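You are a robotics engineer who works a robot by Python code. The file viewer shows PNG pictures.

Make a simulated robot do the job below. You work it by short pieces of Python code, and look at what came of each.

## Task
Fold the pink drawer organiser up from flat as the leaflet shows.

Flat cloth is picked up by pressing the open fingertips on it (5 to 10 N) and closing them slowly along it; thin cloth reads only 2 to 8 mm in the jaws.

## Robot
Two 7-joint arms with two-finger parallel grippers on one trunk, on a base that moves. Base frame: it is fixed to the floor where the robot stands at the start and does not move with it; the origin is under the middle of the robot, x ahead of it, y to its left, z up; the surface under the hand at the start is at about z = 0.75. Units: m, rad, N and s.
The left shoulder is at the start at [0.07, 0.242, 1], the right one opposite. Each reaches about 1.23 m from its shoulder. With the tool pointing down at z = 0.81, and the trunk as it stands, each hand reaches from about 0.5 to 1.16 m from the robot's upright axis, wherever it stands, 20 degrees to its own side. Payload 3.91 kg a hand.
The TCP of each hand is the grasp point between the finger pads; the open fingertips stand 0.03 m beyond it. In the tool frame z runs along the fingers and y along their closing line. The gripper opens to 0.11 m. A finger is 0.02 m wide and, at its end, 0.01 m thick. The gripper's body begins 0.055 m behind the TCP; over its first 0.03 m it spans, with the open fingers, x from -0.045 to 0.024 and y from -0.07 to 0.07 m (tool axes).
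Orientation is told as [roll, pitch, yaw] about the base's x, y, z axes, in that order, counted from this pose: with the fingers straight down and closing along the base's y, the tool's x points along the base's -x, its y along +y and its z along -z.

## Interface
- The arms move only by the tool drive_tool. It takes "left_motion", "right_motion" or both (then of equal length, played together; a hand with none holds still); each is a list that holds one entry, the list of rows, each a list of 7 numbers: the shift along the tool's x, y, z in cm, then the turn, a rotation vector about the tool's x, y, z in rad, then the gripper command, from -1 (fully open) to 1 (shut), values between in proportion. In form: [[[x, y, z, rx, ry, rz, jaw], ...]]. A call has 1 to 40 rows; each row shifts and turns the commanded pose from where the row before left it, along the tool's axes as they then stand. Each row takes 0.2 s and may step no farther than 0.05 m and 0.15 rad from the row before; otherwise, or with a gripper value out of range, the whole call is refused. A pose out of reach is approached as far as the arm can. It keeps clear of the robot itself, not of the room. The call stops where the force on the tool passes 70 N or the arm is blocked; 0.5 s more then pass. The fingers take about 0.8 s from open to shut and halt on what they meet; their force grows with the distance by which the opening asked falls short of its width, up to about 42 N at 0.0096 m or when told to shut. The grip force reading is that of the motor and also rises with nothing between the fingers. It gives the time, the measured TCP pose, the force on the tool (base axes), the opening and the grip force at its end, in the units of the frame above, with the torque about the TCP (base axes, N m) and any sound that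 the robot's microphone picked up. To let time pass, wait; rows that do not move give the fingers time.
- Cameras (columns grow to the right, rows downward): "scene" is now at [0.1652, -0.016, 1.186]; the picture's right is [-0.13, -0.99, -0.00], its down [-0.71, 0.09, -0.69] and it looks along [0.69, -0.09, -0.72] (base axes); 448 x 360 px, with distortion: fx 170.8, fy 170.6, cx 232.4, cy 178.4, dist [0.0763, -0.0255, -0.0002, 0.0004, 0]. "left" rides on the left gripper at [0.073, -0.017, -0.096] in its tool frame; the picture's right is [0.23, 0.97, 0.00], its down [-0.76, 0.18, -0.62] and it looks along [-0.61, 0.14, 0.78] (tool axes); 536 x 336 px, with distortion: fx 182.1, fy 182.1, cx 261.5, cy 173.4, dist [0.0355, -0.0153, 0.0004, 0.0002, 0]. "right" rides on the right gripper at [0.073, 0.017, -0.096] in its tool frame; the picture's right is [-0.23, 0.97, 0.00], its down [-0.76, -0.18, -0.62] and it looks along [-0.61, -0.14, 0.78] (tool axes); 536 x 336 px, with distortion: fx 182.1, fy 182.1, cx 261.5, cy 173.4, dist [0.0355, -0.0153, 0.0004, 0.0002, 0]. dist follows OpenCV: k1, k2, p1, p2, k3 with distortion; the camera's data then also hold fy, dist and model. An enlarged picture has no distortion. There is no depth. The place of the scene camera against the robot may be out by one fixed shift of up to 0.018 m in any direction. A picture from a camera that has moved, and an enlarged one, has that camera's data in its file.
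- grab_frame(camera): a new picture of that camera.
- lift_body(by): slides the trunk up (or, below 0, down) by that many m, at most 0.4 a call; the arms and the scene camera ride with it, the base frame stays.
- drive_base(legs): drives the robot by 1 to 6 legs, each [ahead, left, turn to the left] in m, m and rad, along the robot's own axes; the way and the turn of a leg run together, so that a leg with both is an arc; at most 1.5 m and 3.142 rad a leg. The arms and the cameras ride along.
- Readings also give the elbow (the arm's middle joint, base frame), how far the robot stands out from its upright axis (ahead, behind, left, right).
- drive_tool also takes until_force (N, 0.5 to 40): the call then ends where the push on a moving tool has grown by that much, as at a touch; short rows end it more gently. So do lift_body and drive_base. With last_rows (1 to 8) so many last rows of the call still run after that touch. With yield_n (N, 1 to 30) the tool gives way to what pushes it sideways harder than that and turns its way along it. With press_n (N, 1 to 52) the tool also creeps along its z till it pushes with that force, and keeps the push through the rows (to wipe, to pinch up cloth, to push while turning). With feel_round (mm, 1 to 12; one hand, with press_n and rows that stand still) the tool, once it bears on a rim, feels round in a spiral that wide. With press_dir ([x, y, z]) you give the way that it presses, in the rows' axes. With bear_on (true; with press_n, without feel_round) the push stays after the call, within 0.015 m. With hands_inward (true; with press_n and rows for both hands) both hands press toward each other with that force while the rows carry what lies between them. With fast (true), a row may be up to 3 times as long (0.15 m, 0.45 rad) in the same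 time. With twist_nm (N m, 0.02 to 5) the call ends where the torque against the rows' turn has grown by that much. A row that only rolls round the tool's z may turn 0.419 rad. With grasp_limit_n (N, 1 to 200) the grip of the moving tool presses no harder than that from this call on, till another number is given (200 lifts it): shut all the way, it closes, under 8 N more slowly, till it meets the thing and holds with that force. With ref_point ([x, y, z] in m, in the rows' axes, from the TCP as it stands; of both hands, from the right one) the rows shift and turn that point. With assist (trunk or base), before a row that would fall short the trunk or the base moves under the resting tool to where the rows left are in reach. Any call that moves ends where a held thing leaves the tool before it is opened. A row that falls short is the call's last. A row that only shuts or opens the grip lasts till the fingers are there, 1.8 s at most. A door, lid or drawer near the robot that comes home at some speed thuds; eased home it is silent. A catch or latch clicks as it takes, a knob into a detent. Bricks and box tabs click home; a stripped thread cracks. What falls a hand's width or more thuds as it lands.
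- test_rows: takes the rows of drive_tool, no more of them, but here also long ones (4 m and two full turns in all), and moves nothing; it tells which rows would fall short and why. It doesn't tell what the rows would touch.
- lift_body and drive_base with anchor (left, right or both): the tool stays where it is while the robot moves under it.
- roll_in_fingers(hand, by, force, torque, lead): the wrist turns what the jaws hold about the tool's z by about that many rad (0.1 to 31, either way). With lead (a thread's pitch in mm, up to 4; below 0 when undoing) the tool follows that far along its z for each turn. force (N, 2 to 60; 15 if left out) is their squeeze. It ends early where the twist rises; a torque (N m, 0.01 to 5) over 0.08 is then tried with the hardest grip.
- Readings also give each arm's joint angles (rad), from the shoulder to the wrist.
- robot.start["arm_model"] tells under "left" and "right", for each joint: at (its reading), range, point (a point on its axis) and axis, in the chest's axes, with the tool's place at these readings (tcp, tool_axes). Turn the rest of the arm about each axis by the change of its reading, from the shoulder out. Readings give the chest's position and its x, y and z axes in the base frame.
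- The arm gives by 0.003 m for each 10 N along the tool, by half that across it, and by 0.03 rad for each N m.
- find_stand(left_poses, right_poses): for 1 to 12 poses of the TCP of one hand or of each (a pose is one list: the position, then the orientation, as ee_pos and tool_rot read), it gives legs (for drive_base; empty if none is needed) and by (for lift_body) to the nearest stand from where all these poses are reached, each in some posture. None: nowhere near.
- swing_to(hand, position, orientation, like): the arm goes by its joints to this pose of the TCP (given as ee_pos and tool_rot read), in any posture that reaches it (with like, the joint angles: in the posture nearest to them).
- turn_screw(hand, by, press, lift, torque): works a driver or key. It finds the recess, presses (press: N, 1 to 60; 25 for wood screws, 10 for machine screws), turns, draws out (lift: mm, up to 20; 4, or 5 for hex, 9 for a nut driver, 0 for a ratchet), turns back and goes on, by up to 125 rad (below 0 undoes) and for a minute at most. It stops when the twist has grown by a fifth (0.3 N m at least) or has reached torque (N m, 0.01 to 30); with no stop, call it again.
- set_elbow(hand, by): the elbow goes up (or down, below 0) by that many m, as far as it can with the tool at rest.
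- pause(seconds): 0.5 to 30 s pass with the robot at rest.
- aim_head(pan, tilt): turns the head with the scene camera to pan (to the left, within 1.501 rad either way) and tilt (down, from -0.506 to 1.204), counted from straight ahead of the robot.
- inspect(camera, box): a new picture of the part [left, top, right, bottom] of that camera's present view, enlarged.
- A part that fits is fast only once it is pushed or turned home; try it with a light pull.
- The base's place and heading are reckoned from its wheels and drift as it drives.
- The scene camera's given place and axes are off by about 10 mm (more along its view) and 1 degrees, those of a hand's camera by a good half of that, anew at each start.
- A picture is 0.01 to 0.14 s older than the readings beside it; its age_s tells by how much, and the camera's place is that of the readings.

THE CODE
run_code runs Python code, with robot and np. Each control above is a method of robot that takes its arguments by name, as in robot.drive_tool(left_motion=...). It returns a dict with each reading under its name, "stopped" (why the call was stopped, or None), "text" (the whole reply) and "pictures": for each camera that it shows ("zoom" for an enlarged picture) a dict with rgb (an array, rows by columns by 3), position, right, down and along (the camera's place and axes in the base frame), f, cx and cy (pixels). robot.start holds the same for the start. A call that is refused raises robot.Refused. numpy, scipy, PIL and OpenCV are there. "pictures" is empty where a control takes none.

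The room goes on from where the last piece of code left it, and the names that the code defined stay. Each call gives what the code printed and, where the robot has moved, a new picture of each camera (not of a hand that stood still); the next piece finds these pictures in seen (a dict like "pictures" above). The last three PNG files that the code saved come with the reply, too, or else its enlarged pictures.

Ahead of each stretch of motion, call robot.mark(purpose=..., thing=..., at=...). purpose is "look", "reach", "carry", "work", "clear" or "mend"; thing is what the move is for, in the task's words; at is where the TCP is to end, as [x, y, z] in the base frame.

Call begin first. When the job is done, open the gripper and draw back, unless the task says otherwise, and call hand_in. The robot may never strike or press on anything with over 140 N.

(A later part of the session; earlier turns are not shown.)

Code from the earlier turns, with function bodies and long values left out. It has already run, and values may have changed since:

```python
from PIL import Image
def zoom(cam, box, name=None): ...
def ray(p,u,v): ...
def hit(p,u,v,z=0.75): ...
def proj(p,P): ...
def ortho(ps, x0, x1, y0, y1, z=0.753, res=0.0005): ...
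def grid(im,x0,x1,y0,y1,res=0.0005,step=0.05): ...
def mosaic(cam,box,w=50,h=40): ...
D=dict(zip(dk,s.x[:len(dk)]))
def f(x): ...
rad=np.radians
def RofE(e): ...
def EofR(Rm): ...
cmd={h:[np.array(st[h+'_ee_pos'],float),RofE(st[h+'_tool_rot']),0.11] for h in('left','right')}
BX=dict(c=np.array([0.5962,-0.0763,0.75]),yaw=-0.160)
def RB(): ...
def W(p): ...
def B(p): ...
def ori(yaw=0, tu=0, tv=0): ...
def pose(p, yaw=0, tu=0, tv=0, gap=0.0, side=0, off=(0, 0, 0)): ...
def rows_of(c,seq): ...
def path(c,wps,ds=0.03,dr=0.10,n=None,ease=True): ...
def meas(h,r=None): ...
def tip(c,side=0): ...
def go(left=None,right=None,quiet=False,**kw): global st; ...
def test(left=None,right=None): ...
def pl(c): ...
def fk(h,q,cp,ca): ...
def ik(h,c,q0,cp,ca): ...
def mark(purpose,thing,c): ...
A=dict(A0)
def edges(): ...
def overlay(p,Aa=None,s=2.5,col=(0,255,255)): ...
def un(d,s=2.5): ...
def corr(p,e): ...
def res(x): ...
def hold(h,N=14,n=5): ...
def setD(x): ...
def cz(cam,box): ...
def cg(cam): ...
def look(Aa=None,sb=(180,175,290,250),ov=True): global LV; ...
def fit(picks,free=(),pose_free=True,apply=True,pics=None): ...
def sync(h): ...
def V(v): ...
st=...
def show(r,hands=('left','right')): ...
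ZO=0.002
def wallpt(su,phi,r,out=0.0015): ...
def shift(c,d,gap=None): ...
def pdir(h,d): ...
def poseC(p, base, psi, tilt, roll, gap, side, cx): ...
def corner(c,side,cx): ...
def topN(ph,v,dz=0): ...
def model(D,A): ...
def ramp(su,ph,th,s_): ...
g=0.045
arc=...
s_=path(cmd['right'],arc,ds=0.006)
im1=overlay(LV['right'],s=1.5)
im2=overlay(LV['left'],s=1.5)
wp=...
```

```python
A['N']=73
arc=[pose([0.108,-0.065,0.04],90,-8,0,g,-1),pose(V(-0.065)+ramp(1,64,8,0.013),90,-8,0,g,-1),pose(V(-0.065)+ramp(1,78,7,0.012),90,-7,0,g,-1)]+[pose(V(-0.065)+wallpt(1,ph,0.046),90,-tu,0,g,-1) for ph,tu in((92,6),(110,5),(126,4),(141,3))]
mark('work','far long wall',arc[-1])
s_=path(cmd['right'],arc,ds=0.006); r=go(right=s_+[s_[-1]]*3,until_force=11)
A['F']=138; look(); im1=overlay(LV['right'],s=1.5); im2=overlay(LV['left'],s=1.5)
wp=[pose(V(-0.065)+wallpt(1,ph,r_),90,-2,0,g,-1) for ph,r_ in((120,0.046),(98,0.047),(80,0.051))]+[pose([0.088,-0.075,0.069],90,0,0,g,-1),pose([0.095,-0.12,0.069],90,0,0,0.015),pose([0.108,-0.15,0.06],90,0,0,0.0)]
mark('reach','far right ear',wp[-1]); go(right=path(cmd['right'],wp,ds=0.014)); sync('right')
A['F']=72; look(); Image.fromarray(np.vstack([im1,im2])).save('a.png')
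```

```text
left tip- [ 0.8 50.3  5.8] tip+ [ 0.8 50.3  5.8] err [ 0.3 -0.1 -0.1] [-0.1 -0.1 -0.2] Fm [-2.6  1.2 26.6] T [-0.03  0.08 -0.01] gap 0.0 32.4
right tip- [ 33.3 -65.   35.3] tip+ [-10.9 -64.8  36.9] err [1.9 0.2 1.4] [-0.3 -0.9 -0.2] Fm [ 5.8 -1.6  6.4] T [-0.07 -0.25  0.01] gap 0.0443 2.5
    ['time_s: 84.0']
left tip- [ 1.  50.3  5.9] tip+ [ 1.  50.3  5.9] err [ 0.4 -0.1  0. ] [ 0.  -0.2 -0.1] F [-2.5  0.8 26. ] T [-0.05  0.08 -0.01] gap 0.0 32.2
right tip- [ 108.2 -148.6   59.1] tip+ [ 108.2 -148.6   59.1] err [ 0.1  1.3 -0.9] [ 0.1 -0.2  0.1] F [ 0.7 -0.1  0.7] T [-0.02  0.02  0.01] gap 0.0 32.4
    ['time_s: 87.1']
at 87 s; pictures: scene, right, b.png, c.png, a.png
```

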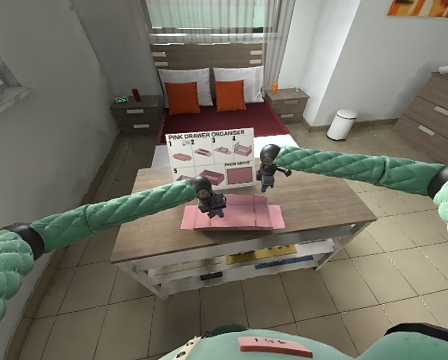

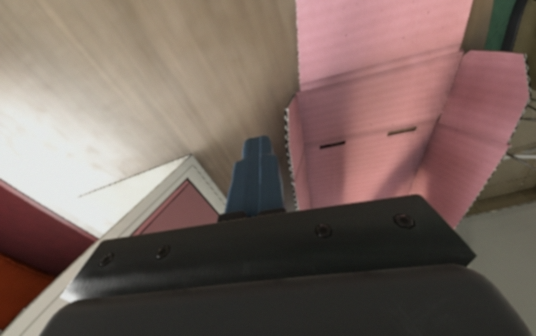

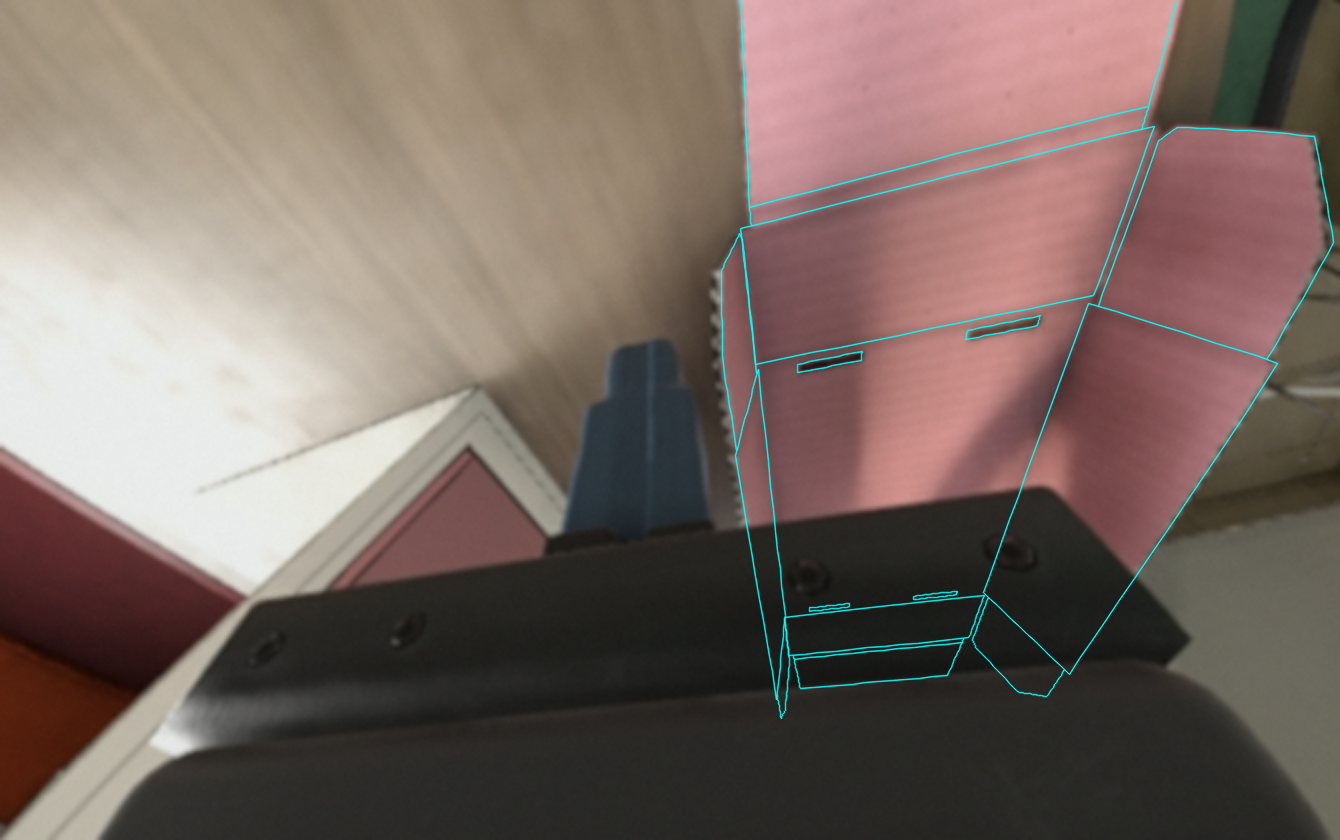

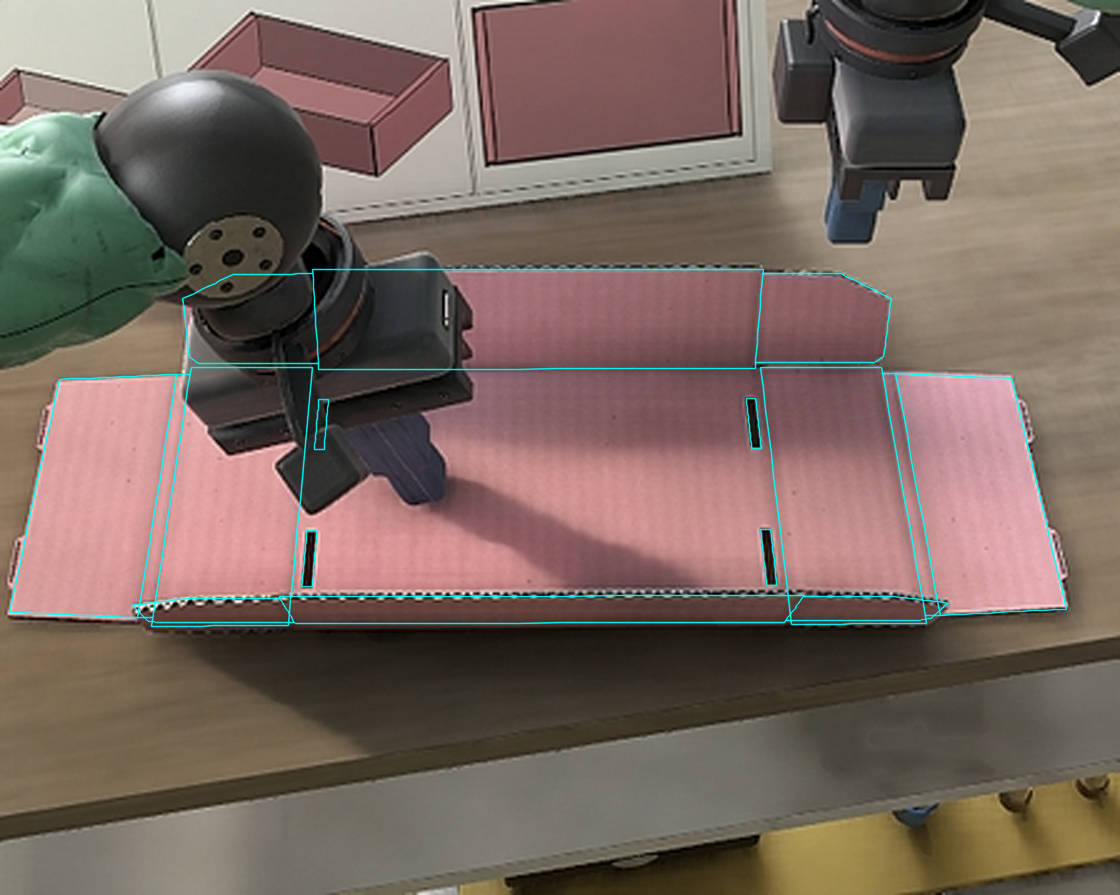

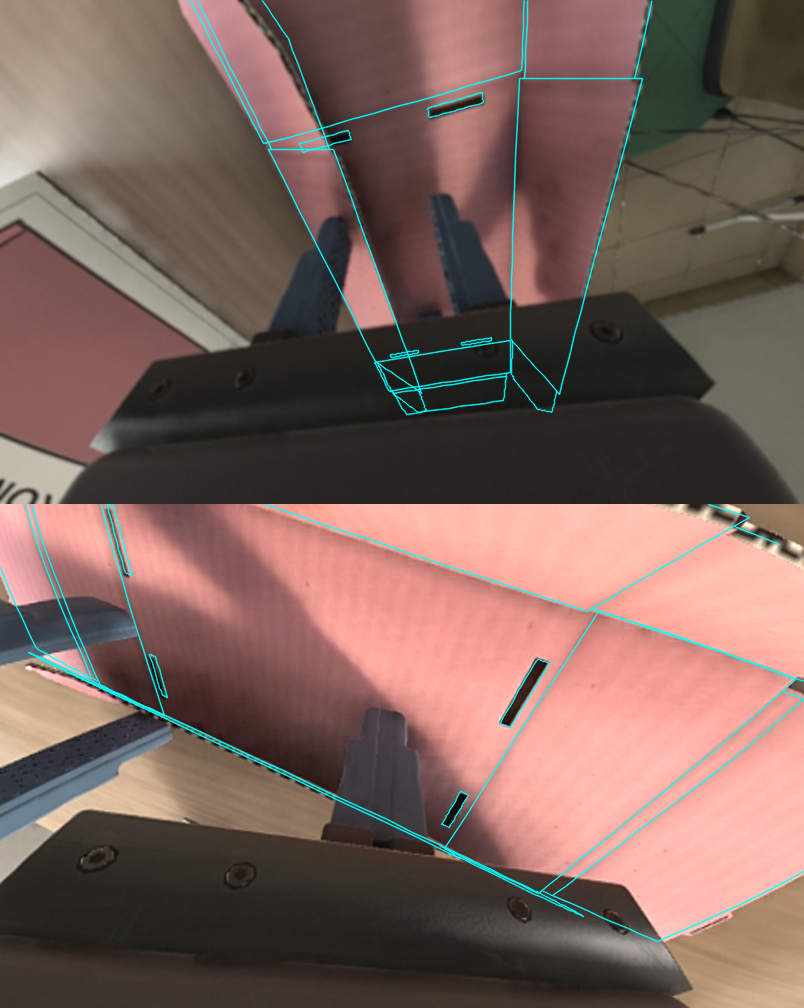

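```python
def ear_pts(su,sv,phi,al):
    t=rad(phi); d=np.array([su*np.cos(t),0,np.sin(t)]); nn=np.array([-su*np.sin(t),0,np.cos(t)]); o=np.array([su*D['a'],sv*D['b1'],ZO+0.0015])
    e=np.array([0,sv,0])*np.cos(rad(al))+nn*np.sin(rad(al)); m=np.array([0,sv,0])*np.sin(rad(al))-nn*np.cos(rad(al)); out=[]
    for l in np.linspace(0,D['e'],62):
        top=np.interp(l,[0,D['e1'],D['e']],[D['h2'],D['h2'],D['s1']])
        for s_ in np.linspace(D['g'],top,12): out.append(o+d*s_+e*l+m*0.0015)
    return np.array(out)
def touches(c,pts):
    q=(pts@RB().T+BX['c']-c[0])@c[1]; hw=np.where(q[:,2]>0.01,0.01,0.014)
    return np.any((abs(q[:,0])<0.01)&(abs(q[:,1])<hw)&(q[:,2]<0.03))
def ear_pose(su,sv,al,z,yaw,phi=74,Rf=0.045,back=0):
    pts=ear_pts(su,sv,phi,al); uc=np.interp(al,[60,100],[0.079,0.069])
    f=lambda b: pose([su*(uc-Rf*np.sin(rad(b))),sv*(D['b1']+Rf*np.cos(rad(b))),z],yaw)
    for b in np.arange(al-50,al+10,0.5):
        if touches(f(b),pts): return f(b-back)
def ear_arc(su,sv,yaw,amax=134):
    return [ear_pose(su,sv,al,z,yaw) for al,z in((0,0.016),(20,0.017),(40,0.018),(60,0.019),(80,0.019),(100,0.017),(118,0.014),(amax,0.011))]
def ear_back(su,sv,yaw): return [ear_pose(su,sv,al,z,yaw) for al,z in((115,0.012),(95,0.013),(75,0.013),(58,0.015))]
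arc=ear_arc(1,-1,90); print([np.round(tip(c)*1000) for c in arc])
st0=ear_pose(1,-1,0,0.018,90,back=9)
mark('work','far right ear',arc[-1])
go(right=path(cmd['right'],[st0]+arc[:6],ds=0.010),quiet=True); show(st,['right'])
s_=path(cmd['right'],arc[6:],ds=0.005); go(right=s_+[s_[-1]]*2,until_force=5)
A['FR']=132; look(); im1=overlay(LV['right'],s=1.5); im2=overlay(LV['left'],s=1.5)
wp=ear_back(1,-1,90)+[pose([0.0,-0.185,0.02],90),pose([-0.075,-0.19,0.02],90),pose([-0.104,-0.175,0.02],90)]
mark('reach','near right ear',wp[-1]); s_=path(cmd['right'],wp,ds=0.016)
if 'every row' in test(right=s_)['text']: go(right=s_); sync('right')
A['FR']=70; look(); Image.fromarray(np.vstack([np.hstack([im1,im2]),np.hstack([overlay(LV['right'],s=1.5),overlay(LV['left'],s=1.5)])])).save('a.png')
```

```text
[array([  97., -147.,   16.]), array([  84., -150.,   17.]), array([  68., -149.,   18.]), array([  52., -141.,   19.]), array([  35., -127.,   19.]), array([  24., -110.,   17.]), array([ 25., -98.,  14.]), array([ 28., -87.,  11.])]
right tip- [  24.4 -111.1   19.2] tip+ [  24.4 -111.1   19.2] err [ 0.  -0.8  2.2] [-0.  -0.2 -0. ] F [ 0.8 -1.6  0.4] T [ 0.04  0.   -0.03] gap 0.0 32.8
    ['time_s: 90.5']
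left tip- [ 1.  50.3  5.8] tip+ [ 1.  50.3  5.8] err [ 0.4 -0.1 -0.1] [ 0.1 -0.1 -0.1] Fm [-2.4  1.1 26. ] T [-0.05  0.13 -0.02] gap 0.0 32.2
right tip- [ 28.  -87.9  12.3] tip+ [ 28.  -87.9  12.3] err [ 0.2 -0.6  1.3] [-0.  -0.2 -0. ] Fm [-0.2 -0.3  0.4] T [-0.03  0.02 -0.01] gap 0.0 32.7
    ['time_s: 92.3']
every row is in reach
left tip- [ 0.2 49.6  7.1] tip+ [ 0.2 49.6  7.1] err [-0.4 -0.9  1.2] [ 0.1 -0.1 -0.1] F [-3.5  2.  27.2] T [-0.04  0.07 -0.02] gap 0.0 32.7
right tip- [-105.1 -174.5   20.6] tip+ [-105.1 -174.5   20.6] err [-1.2  0.5  0.6] [-0.  -0.2  0.1] F [-0.1  0.4 -1. ] T [-0.   -0.05 -0.01] gap 0.0 32.3
    ['time_s: 96.3']
at 96 s; pictures: scene, right, b.png, c.png, a.png
```

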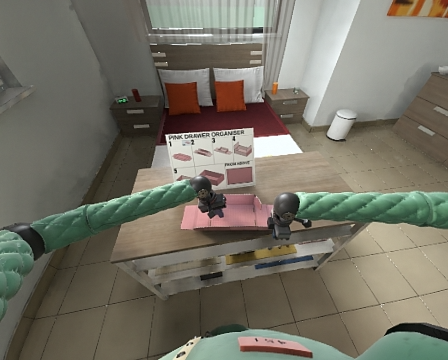

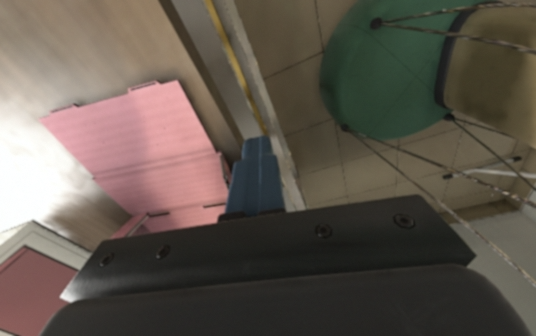

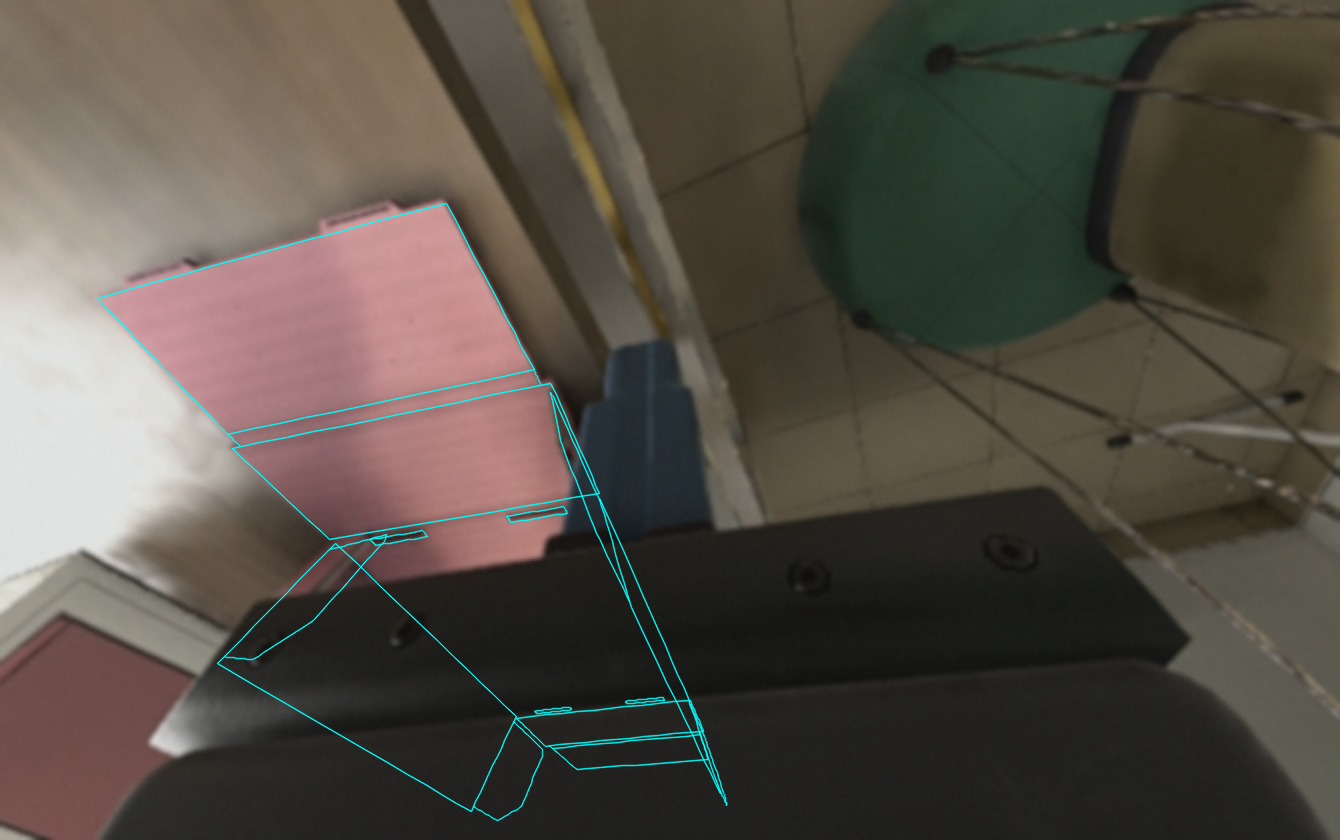

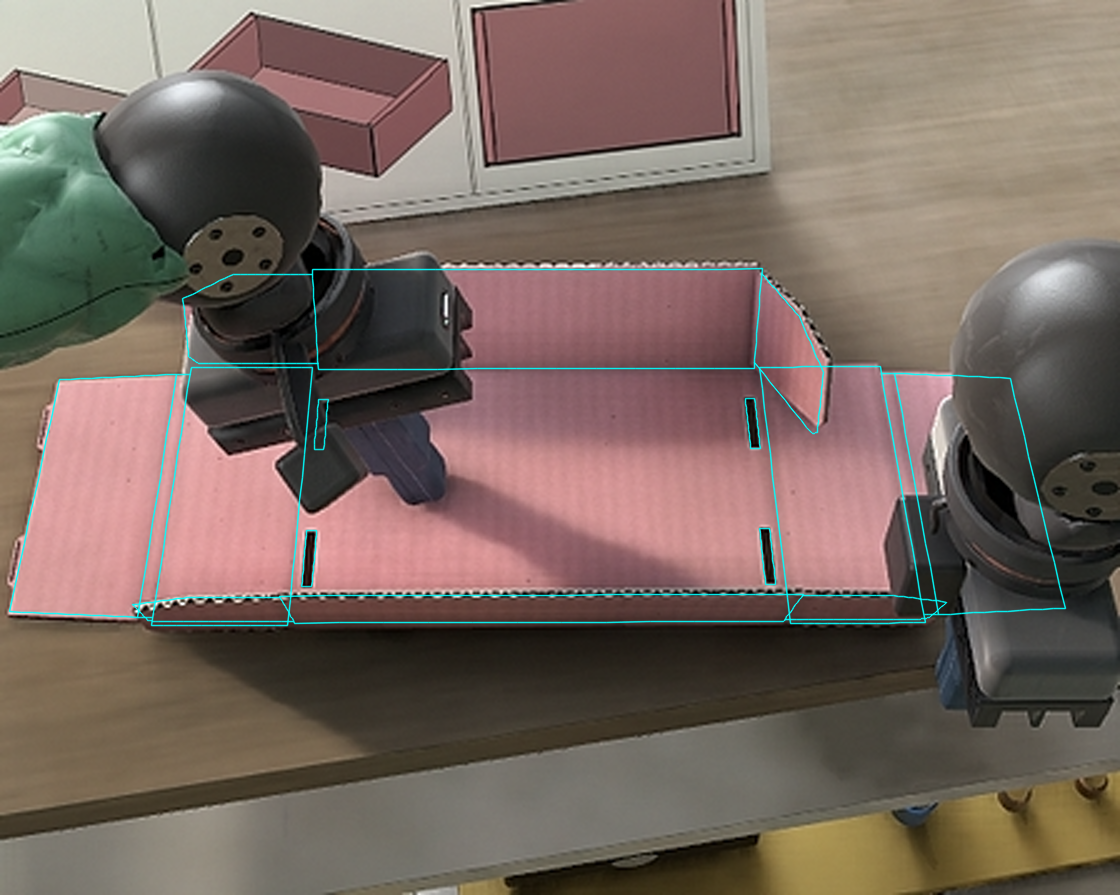

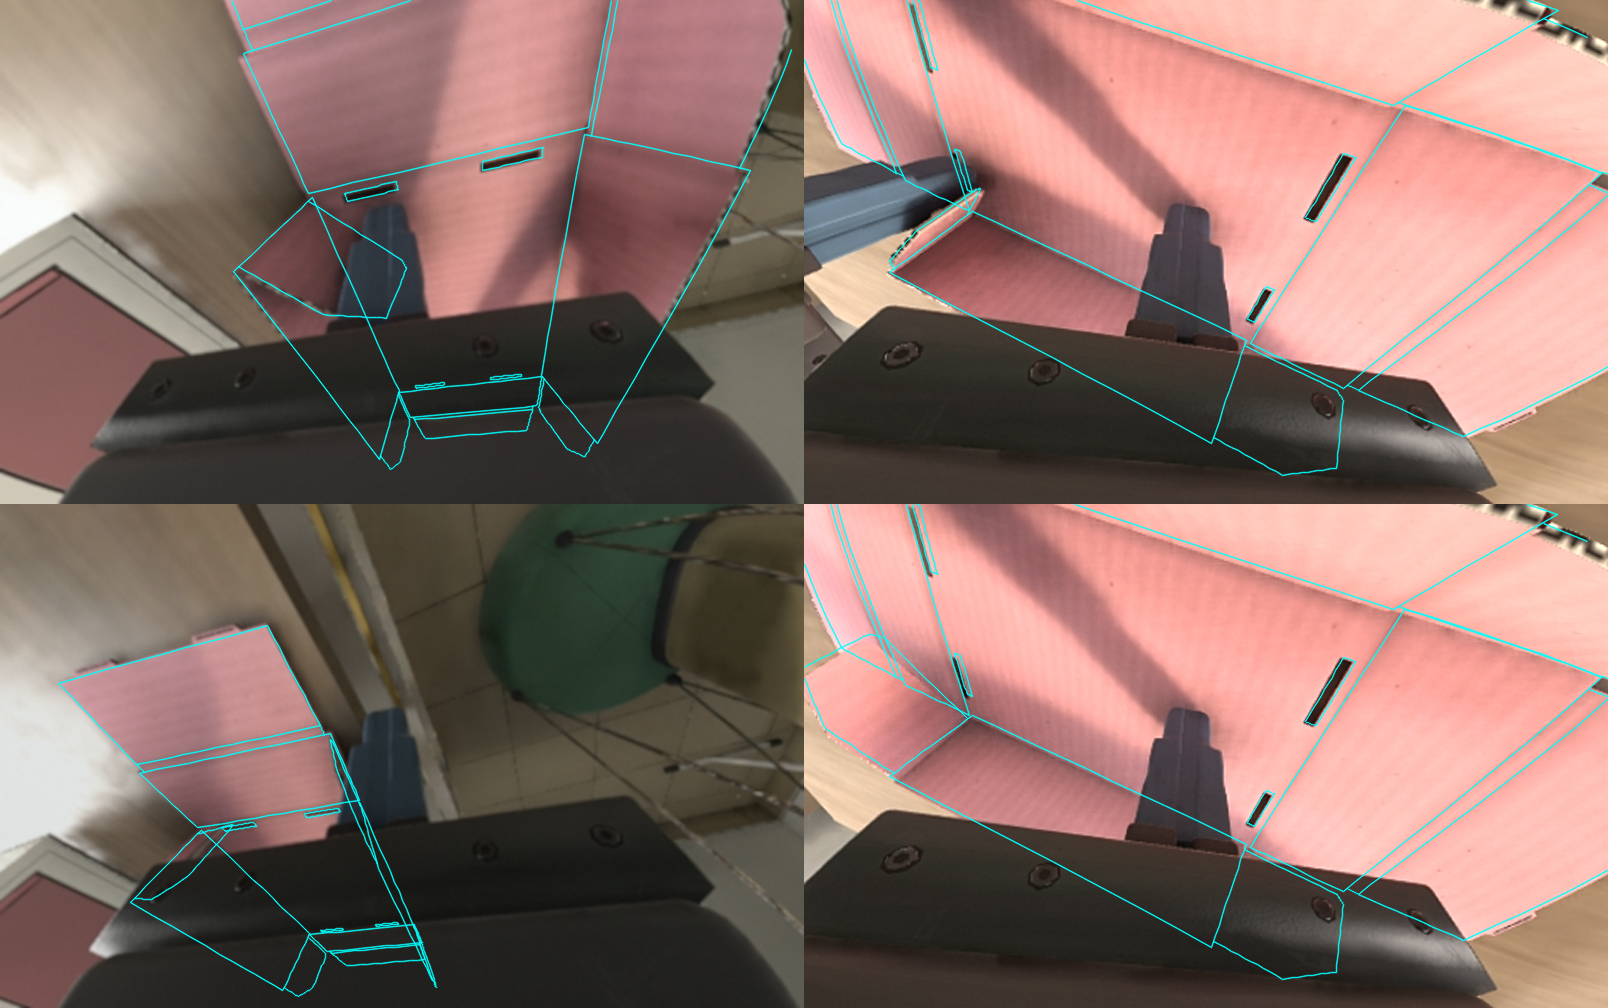

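```python
A.update(FR=66,F=70)
arc=ear_arc(-1,-1,90,139)
mark('work','near right ear',arc[-1])
go(right=path(cmd['right'],[ear_pose(-1,-1,0,0.018,90,back=7,Rf=0.048)]+arc[1:6],ds=0.010),quiet=True); show(st,['right'])
s_=path(cmd['right'],arc[6:],ds=0.005); go(right=s_+[s_[-1]]*2,until_force=4)
wp=ear_back(-1,-1,90)+[pose([-0.04,-0.15,0.04],90),pose([-0.02,-0.14,0.078],90,0,4),pose([0,-0.07,0.07],90,0,11),pose([0,-0.043,0.02],90,0,15)]
e=pose([0,-0.043,0.001],90,0,15)
mark('reach','floor of the organiser',e); s_=path(cmd['right'],wp,ds=0.018)
if 'every row' in test(right=s_+[e])['text']:
    go(right=s_); sync('right')
    r=go(right=path(cmd['right'],[e],ds=0.003,ease=False),until_force=3)
    if r['stopped']: hold('right',22,6)
A['NR']=69; look()
```

```text
right tip- [ -23.3 -111.9   18.5] tip+ [ -23.3 -111.9   18.5] err [ 1.  -1.6  1.5] [ 0.1 -0.  -0.4] F [-1.3 -1.5  0.7] T [-0.03  0.02  0.04] gap 0.0 32.4
    ['time_s: 99.5']
left tip- [ 0.2 49.6  7.1] tip+ [ 0.2 49.6  7.1] err [-0.4 -0.9  1.2] [ 0.1 -0.1 -0.1] Fm [-1.9  1.5 26.1] T [-0.05  0.04 -0.05] gap 0.0 31.9
right tip- [-26.7 -85.1  10.4] tip+ [-26.7 -85.1  10.4] err [ 2.6 -1.  -0.6] [-0.1  0.  -0.4] Fm [ 0.4 -0.3  0.1] T [-0.06  0.    0.  ] gap 0.0 32.4
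    ['time_s: 101.5']
every row is in reach
left tip- [ 0.3 49.6  7.1] tip+ [ 0.3 49.6  7.1] err [-0.3 -0.8  1.2] [ 0.1 -0.1 -0.1] F [-1.2  1.3 25.9] T [-0.04  0.1  -0.03] gap 0.0 32.5
right tip- [ -0.2 -43.4  20.8] tip+ [ -0.2 -43.4  20.8] err [-0.2 -0.3  0.8] [-0.2  0.2 -0.4] F [0.3 0.  0.3] T [ 0.01 -0.02  0.  ] gap 0.0 32.8
    ['time_s: 105.1']
left tip- [ 0.3 49.6  7. ] tip+ [ 0.3 49.6  7. ] err [-0.3 -0.8  1.1] [ 0.1 -0.1 -0.1] F [-1.8  0.5 25.7] T [-0.05  0.06 -0.02] gap 0.0 32.7
right tip- [  1.3 -44.5   6.8] tip+ [  1.3 -44.5   6.8] err [0. 0. 0.] [0. 0. 0.] F [-0.2  0.3  0.9] T [-0.01 -0.01 -0.02] gap 0.0 32.4
    ['time_s: 106.9', "stopped in row 6 (right hand): the force on the tool changed by as much as was asked; the commanded pose now lies on the row's line, as far along as the tool got"]
left tip- [ 0.3 49.6  7. ] tip+ [ 0.3 49.6  7. ] err [-0.3 -0.8  1.1] [ 0.1 -0.2 -0.1] Fm [-0.6  0.7 25.4] T [-0.07  0.06  0.  ] gap 0.0 32.5
right tip- [  1.4 -44.5   6.4] tip+ [  1.4 -44.5   6.4] err [0. 0. 0.] [0. 0. 0.] Fm [-1.3 -2.1 18.7] T [-0.11  0.08  0.01] gap 0.0 32.4
    ['time_s: 108.2']
at 108 s; pictures: scene, right, a.png, b.png, c.png
```

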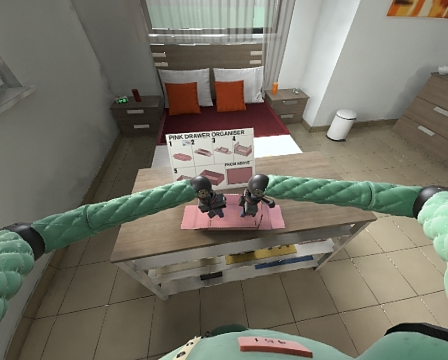

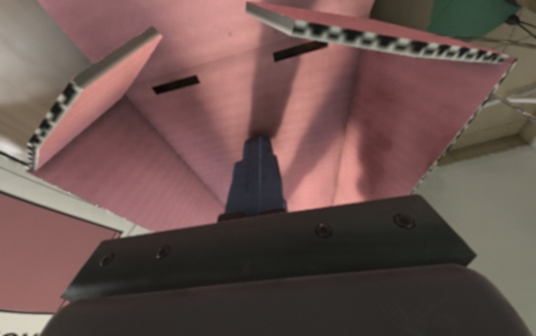

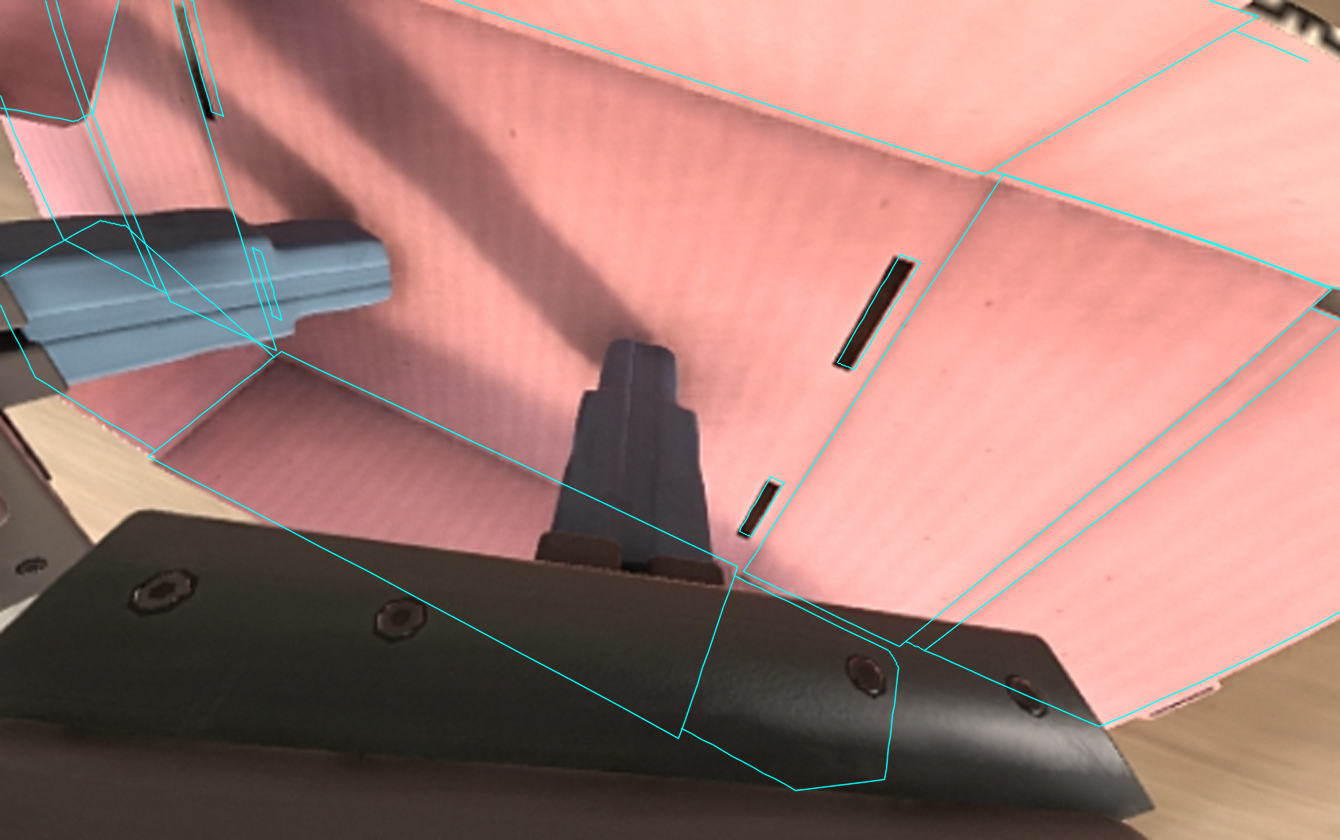

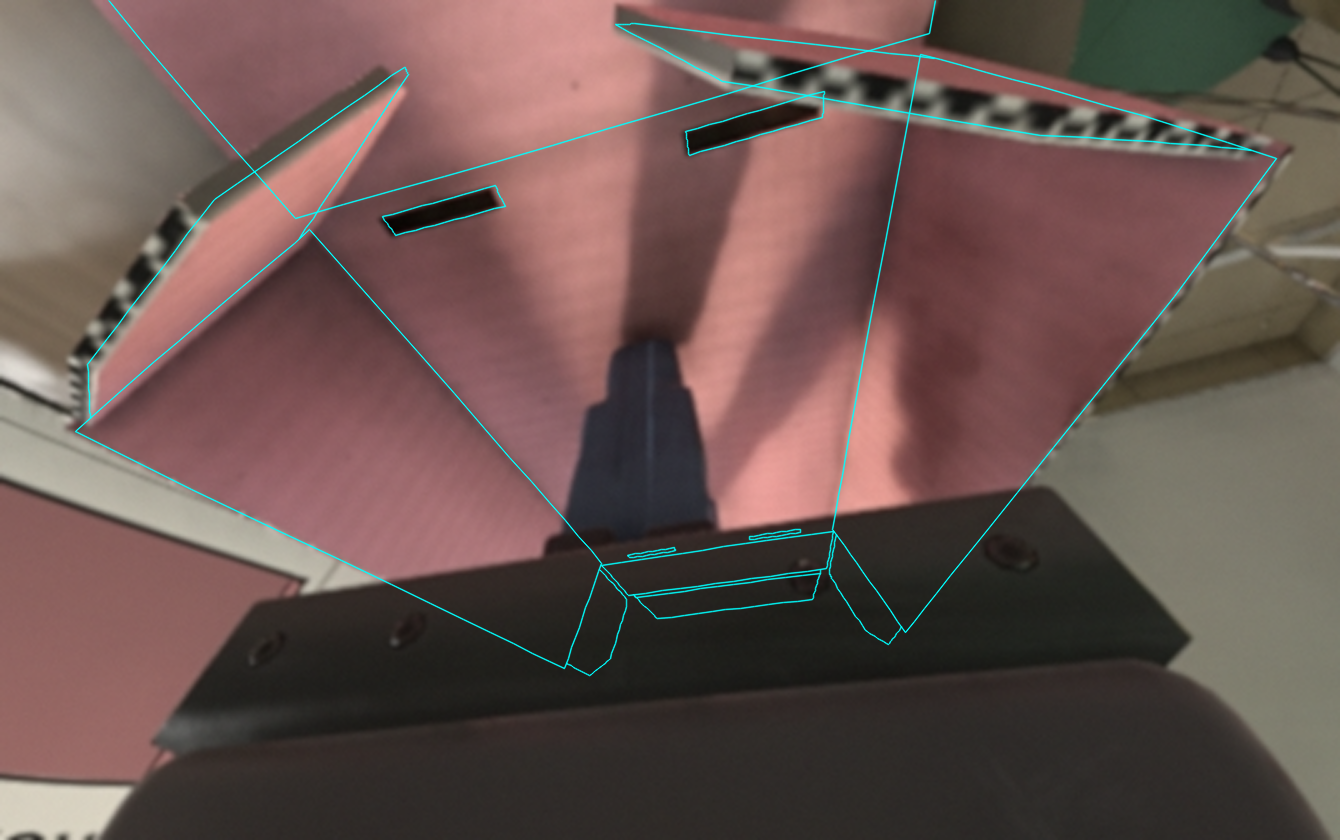

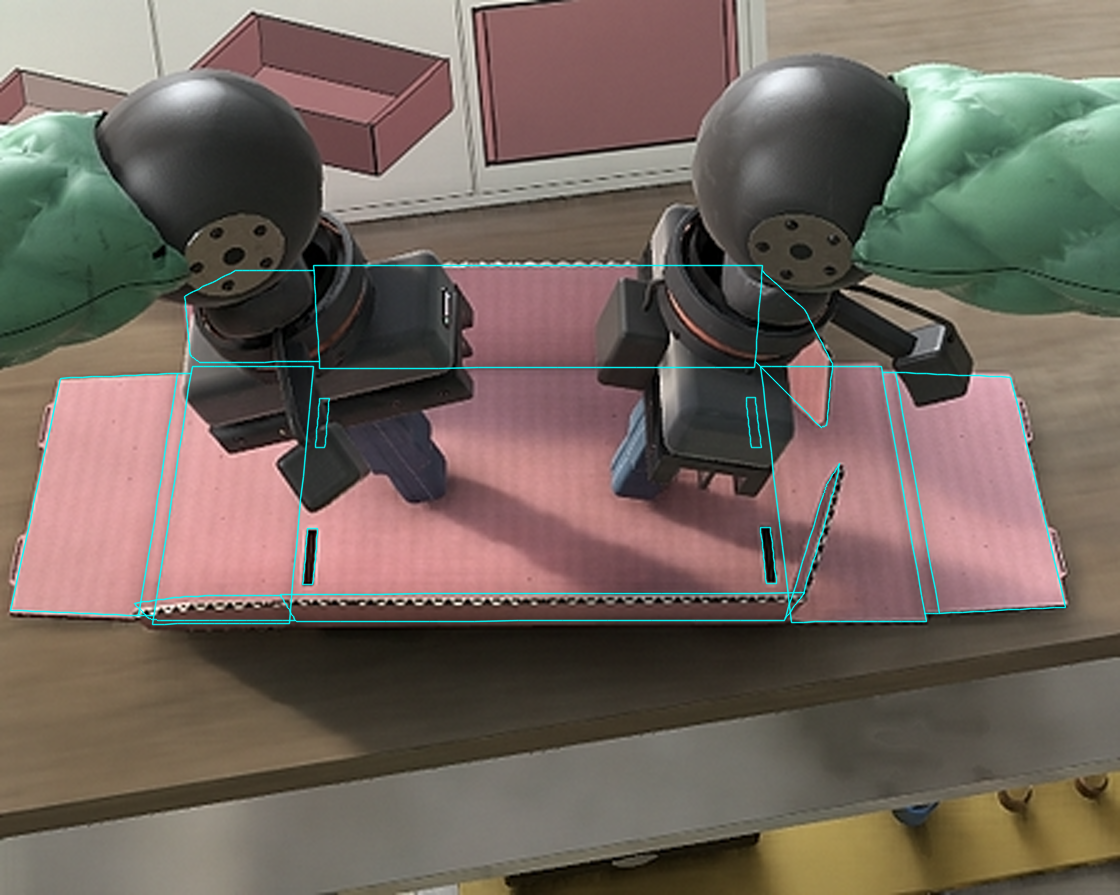

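```python
A.update(N=71,F=69)
sync('left'); cmd['left'][0]=cmd['left'][0]-[0,0,0.011]
wp=[pose([0.005,0.06,0.04],0,0,-16),pose([0.05,0.115,0.076],0,0,-6),pose([0.098,0.15,0.072],0),pose([0.109,0.152,0.055],0)]
mark('reach','far left ear',wp[-1]); go(left=path(cmd['left'],wp,ds=0.018)); sync('left')
arc=ear_arc(1,1,0,139)
mark('work','far left ear',arc[-1])
go(left=path(cmd['left'],[ear_pose(1,1,0,0.018,0,phi=69,back=9)]+arc[:6],ds=0.010),quiet=True); show(st,['left'])
s_=path(cmd['left'],arc[6:],ds=0.005); go(left=s_+[s_[-1]]*2,until_force=4)
wp=ear_back(1,1,0)+[pose([0.0,0.185,0.02],0),pose([-0.075,0.194,0.02],0),pose([-0.102,0.178,0.02],0)]
mark('reach','near left ear',wp[-1]); go(left=path(cmd['left'],wp,ds=0.016)); sync('left')
A['FL']=69; look()
```

```text
left tip- [109.1 152.1  55.6] tip+ [109.1 152.1  55.6] err [ 0.3 -0.   0.6] [0.3 0.4 0.1] F [-0.   0.1 -0.7] T [-0.02  0.04  0.02] gap 0.0 32.0
right tip- [  1.4 -44.5   6.4] tip+ [  1.4 -44.5   6.4] err [0.1 0.  0. ] [0.  0.1 0. ] F [-3.1 -3.3 21.2] T [-0.12  0.1   0.  ] gap 0.0 32.5
    ['time_s: 111.3']
left tip- [ 24.7 114.9  15.5] tip+ [ 24.7 114.9  15.5] err [-0.   1.5 -1.5] [-0.2  0.1  0.2] F [-0.3  0.9  0.6] T [-0.01 -0.   -0.01] gap 0.0 32.5
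    ['time_s: 114.6']
left tip- [29.6 83.9 12.1] tip+ [29.6 83.9 12.1] err [ 0.4 -0.1  1.1] [-0.2  0.1  0.1] Fm [-0.1  0.8 -0.3] T [ 0.02 -0.02  0.  ] gap 0.0 32.1
right tip- [  1.5 -44.5   6.4] tip+ [  1.5 -44.5   6.4] err [0.2 0.  0. ] [0.  0.1 0. ] Fm [-2.3 -1.6 21.5] T [-0.06  0.08 -0.04] gap 0.0 31.9
    ['time_s: 116.8']
left tip- [-100.2  177.4   19.4] tip+ [-100.2  177.4   19.4] err [ 1.9 -0.5 -0.6] [-0.3  0.1  0.1] F [0.6 0.5 0.1] T [0.02 0.02 0.01] gap 0.0 32.8
right tip- [  1.6 -44.4   6.4] tip+ [  1.6 -44.4   6.4] err [0.2 0.1 0. ] [-0.1  0.   0. ] F [-3.  -2.9 21.8] T [-0.15  0.07 -0.02] gap 0.0 32.6
    ['time_s: 120.6']
at 121 s; pictures: scene, left, a.png, b.png, c.png
```

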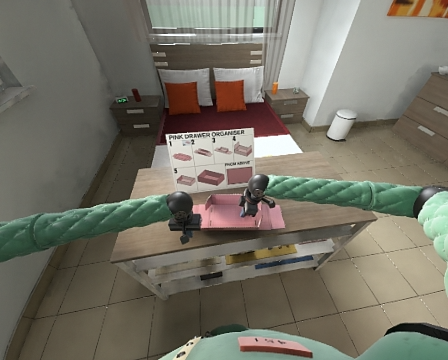

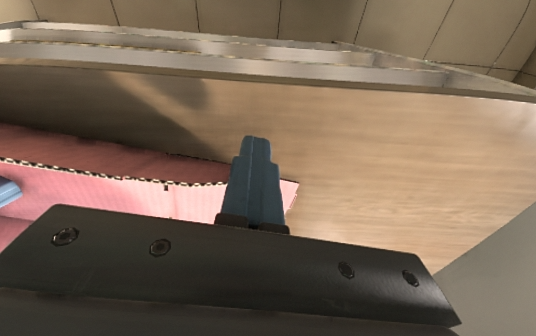

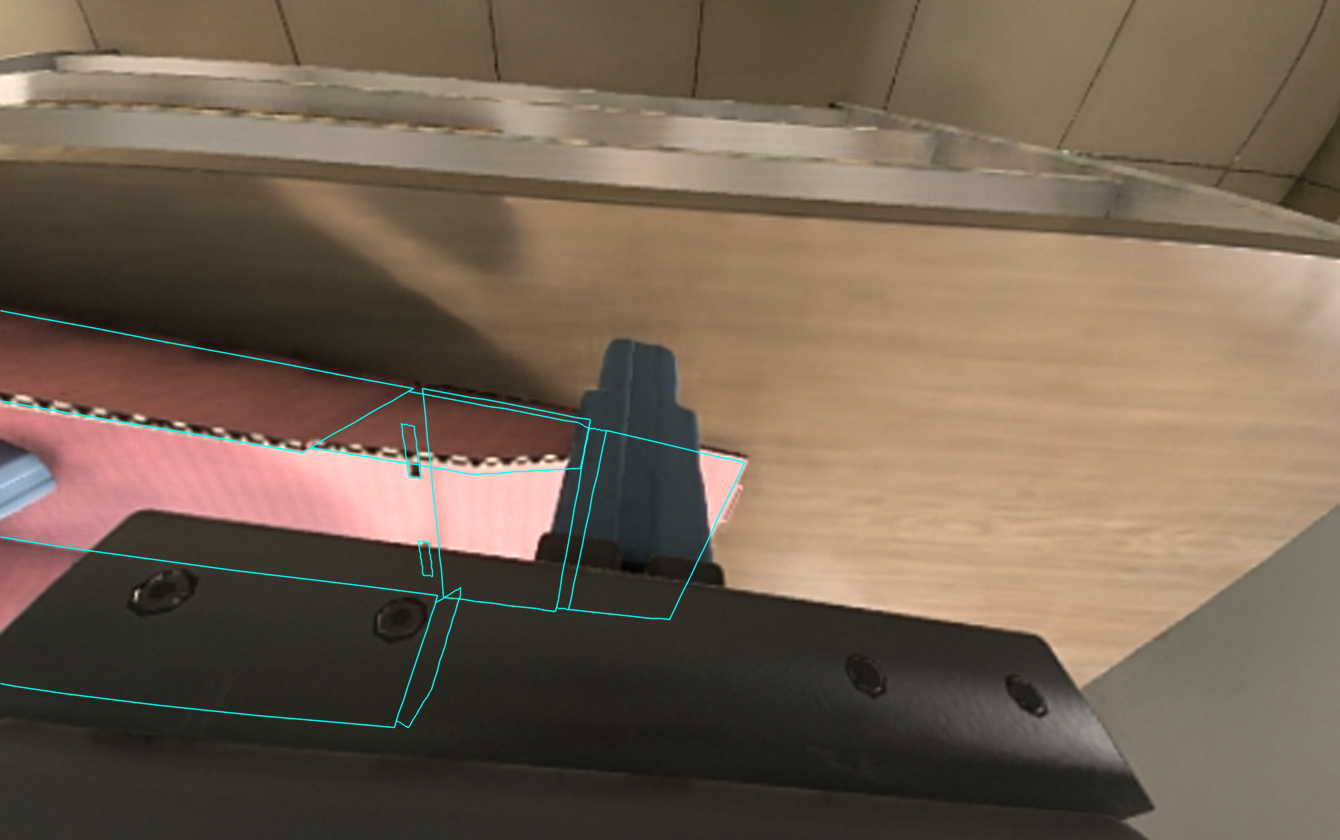

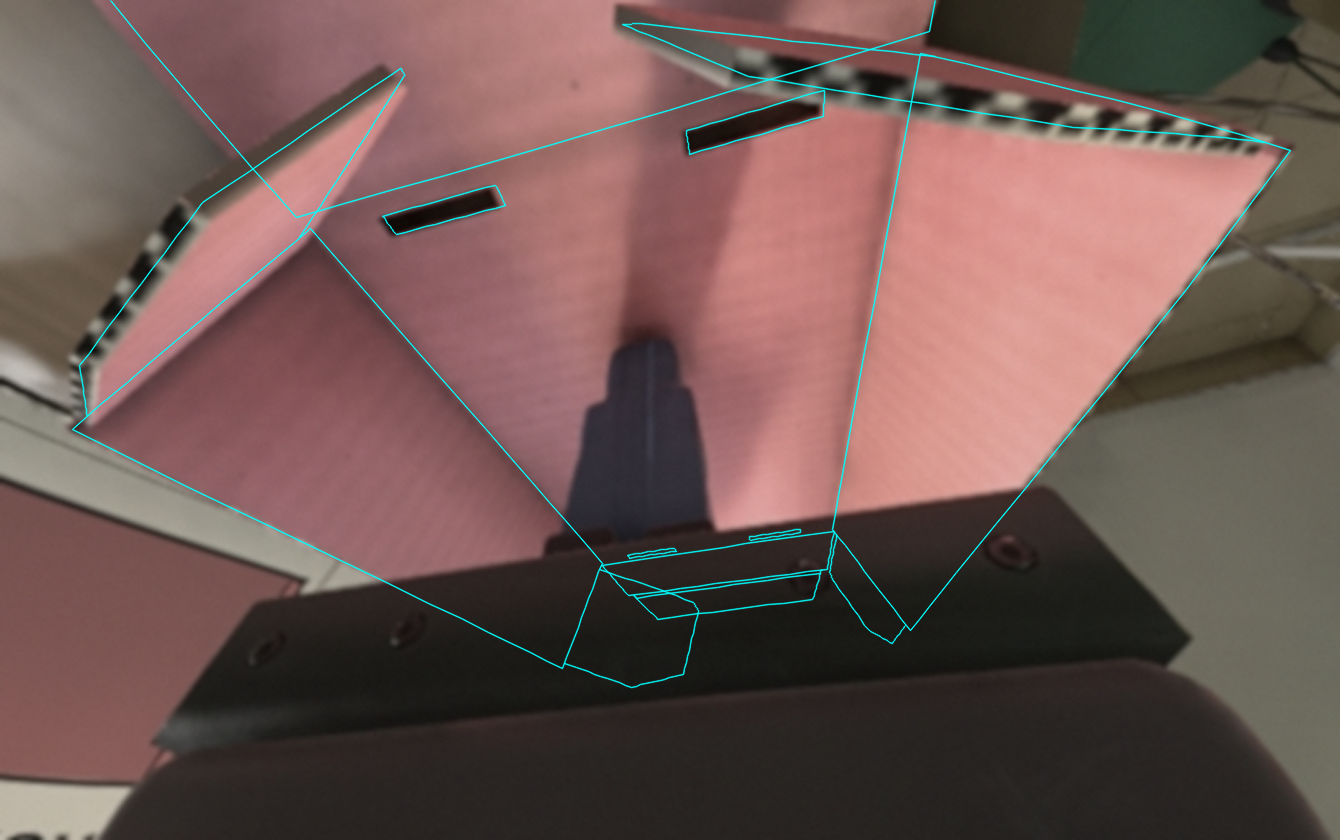

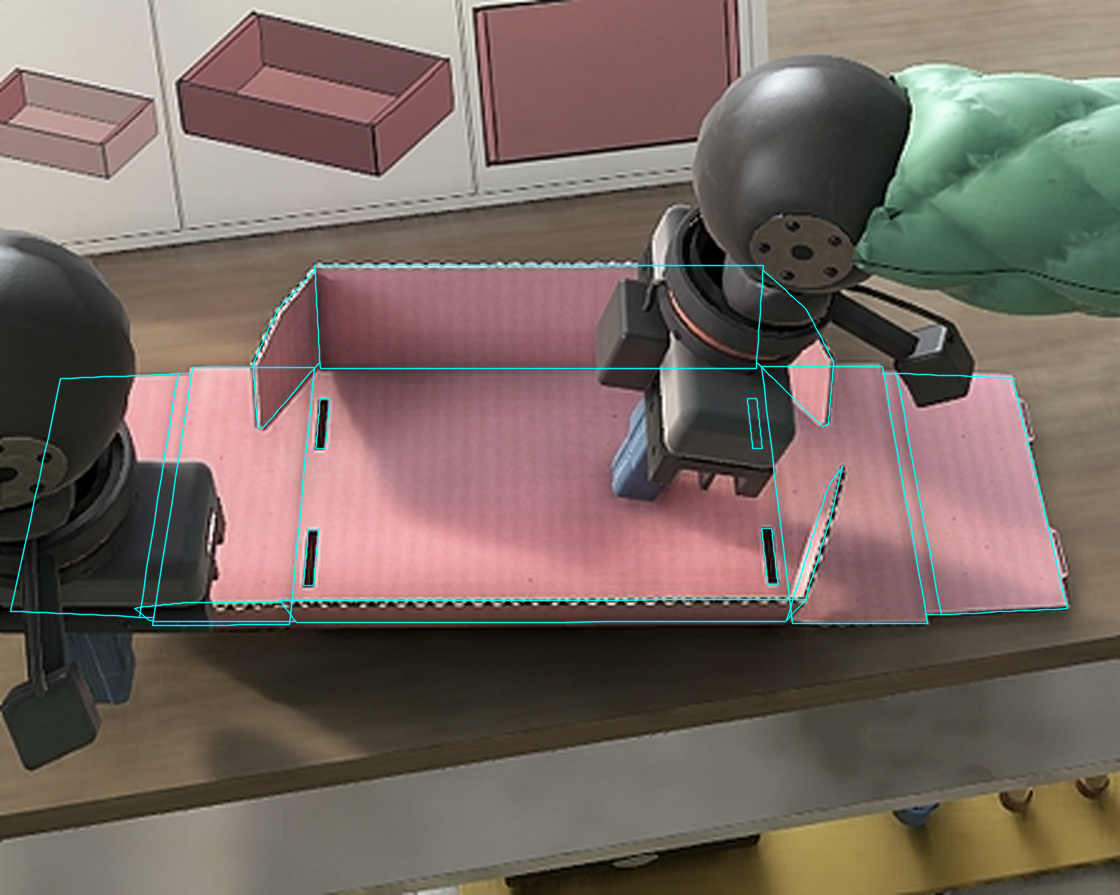

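```python
arc=ear_arc(-1,1,0,139)
mark('work','near left ear',arc[-1])
go(left=path(cmd['left'],[ear_pose(-1,1,0,0.018,0,phi=70,back=7,Rf=0.048)]+arc[1:6],ds=0.010),quiet=True); show(st,['left'])
s_=path(cmd['left'],arc[6:],ds=0.005); go(left=s_+[s_[-1]]*2,until_force=4)
vE=D['b2']+D['h3']+D['w']+D['h4']; gE=0.06
wp=ear_back(-1,1,0)+[pose([-0.02,0.185,0.022],0,0,-2,0.02),pose([0,vE+0.007,0.014],0,0,-5,gE,1)]
e=pose([0,vE+0.005,-0.003],0,0,-5,gE,1)
mark('reach','left end wall',e); go(left=path(cmd['left'],wp,ds=0.016)); sync('left')
go(left=path(cmd['left'],[e],ds=0.002,ease=False),until_force=2.5)
A['NL']=69; look()
```

```text
left tip- [-25.5 114.1  16.5] tip+ [-25.5 114.1  16.5] err [-1.   0.6 -0.5] [ 0.2 -0.4  0. ] F [-1.1  1.1  0.7] T [-0.02 -0.   -0.03] gap 0.0 32.5
    ['time_s: 123.8']
left tip- [-29.9  85.6  10. ] tip+ [-29.9  85.6  10. ] err [-0.9  1.4 -1. ] [ 0.2 -0.4  0. ] Fm [ 0.2  0.6 -0. ] T [0.   0.   0.02] gap 0.0 32.1
right tip- [  1.7 -44.3   6.4] tip+ [  1.7 -44.3   6.4] err [0.3 0.1 0. ] [0. 0. 0.] Fm [-2.  -1.5 21.4] T [-0.12  0.05 -0.04] gap 0.0 32.2
    ['time_s: 126.1']
left tip- [ -0.8 177.6  18.9] tip+ [ -0.8 237.3  14. ] err [-1.   1.6 -0.2] [ 0.3 -0.3  0. ] F [-0.1  0.4  1. ] T [-0.02  0.02 -0.02] gap 0.0599 0.1
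right tip- [  1.7 -44.3   6.4] tip+ [  1.7 -44.3   6.4] err [0.3 0.  0. ] [0.3 0.  0. ] F [-1.8 -0.9 21.9] T [-0.05  0.06 -0.02] gap 0.0 32.1
    ['time_s: 128.9']
left tip- [  0.5 175.5   8.2] tip+ [  0.3 235.1   2.9] err [0. 0. 0.] [0. 0. 0.] F [0.1 0.2 0.3] T [ 0.04  0.02 -0.04] gap 0.0599 0.1
right tip- [  1.7 -44.3   6.4] tip+ [  1.7 -44.3   6.4] err [0.3 0.  0. ] [0.3 0.  0. ] F [-2.3 -1.3 21.1] T [-0.11  0.07 -0.02] gap 0.0 32.8
    ['time_s: 130.8', "stopped in row 7 (left hand): the force on the tool changed by as much as was asked; the commanded pose now lies on the row's line, as far along as the tool got"]
at 131 s; pictures: scene, left, a.png, b.png, c.png
```

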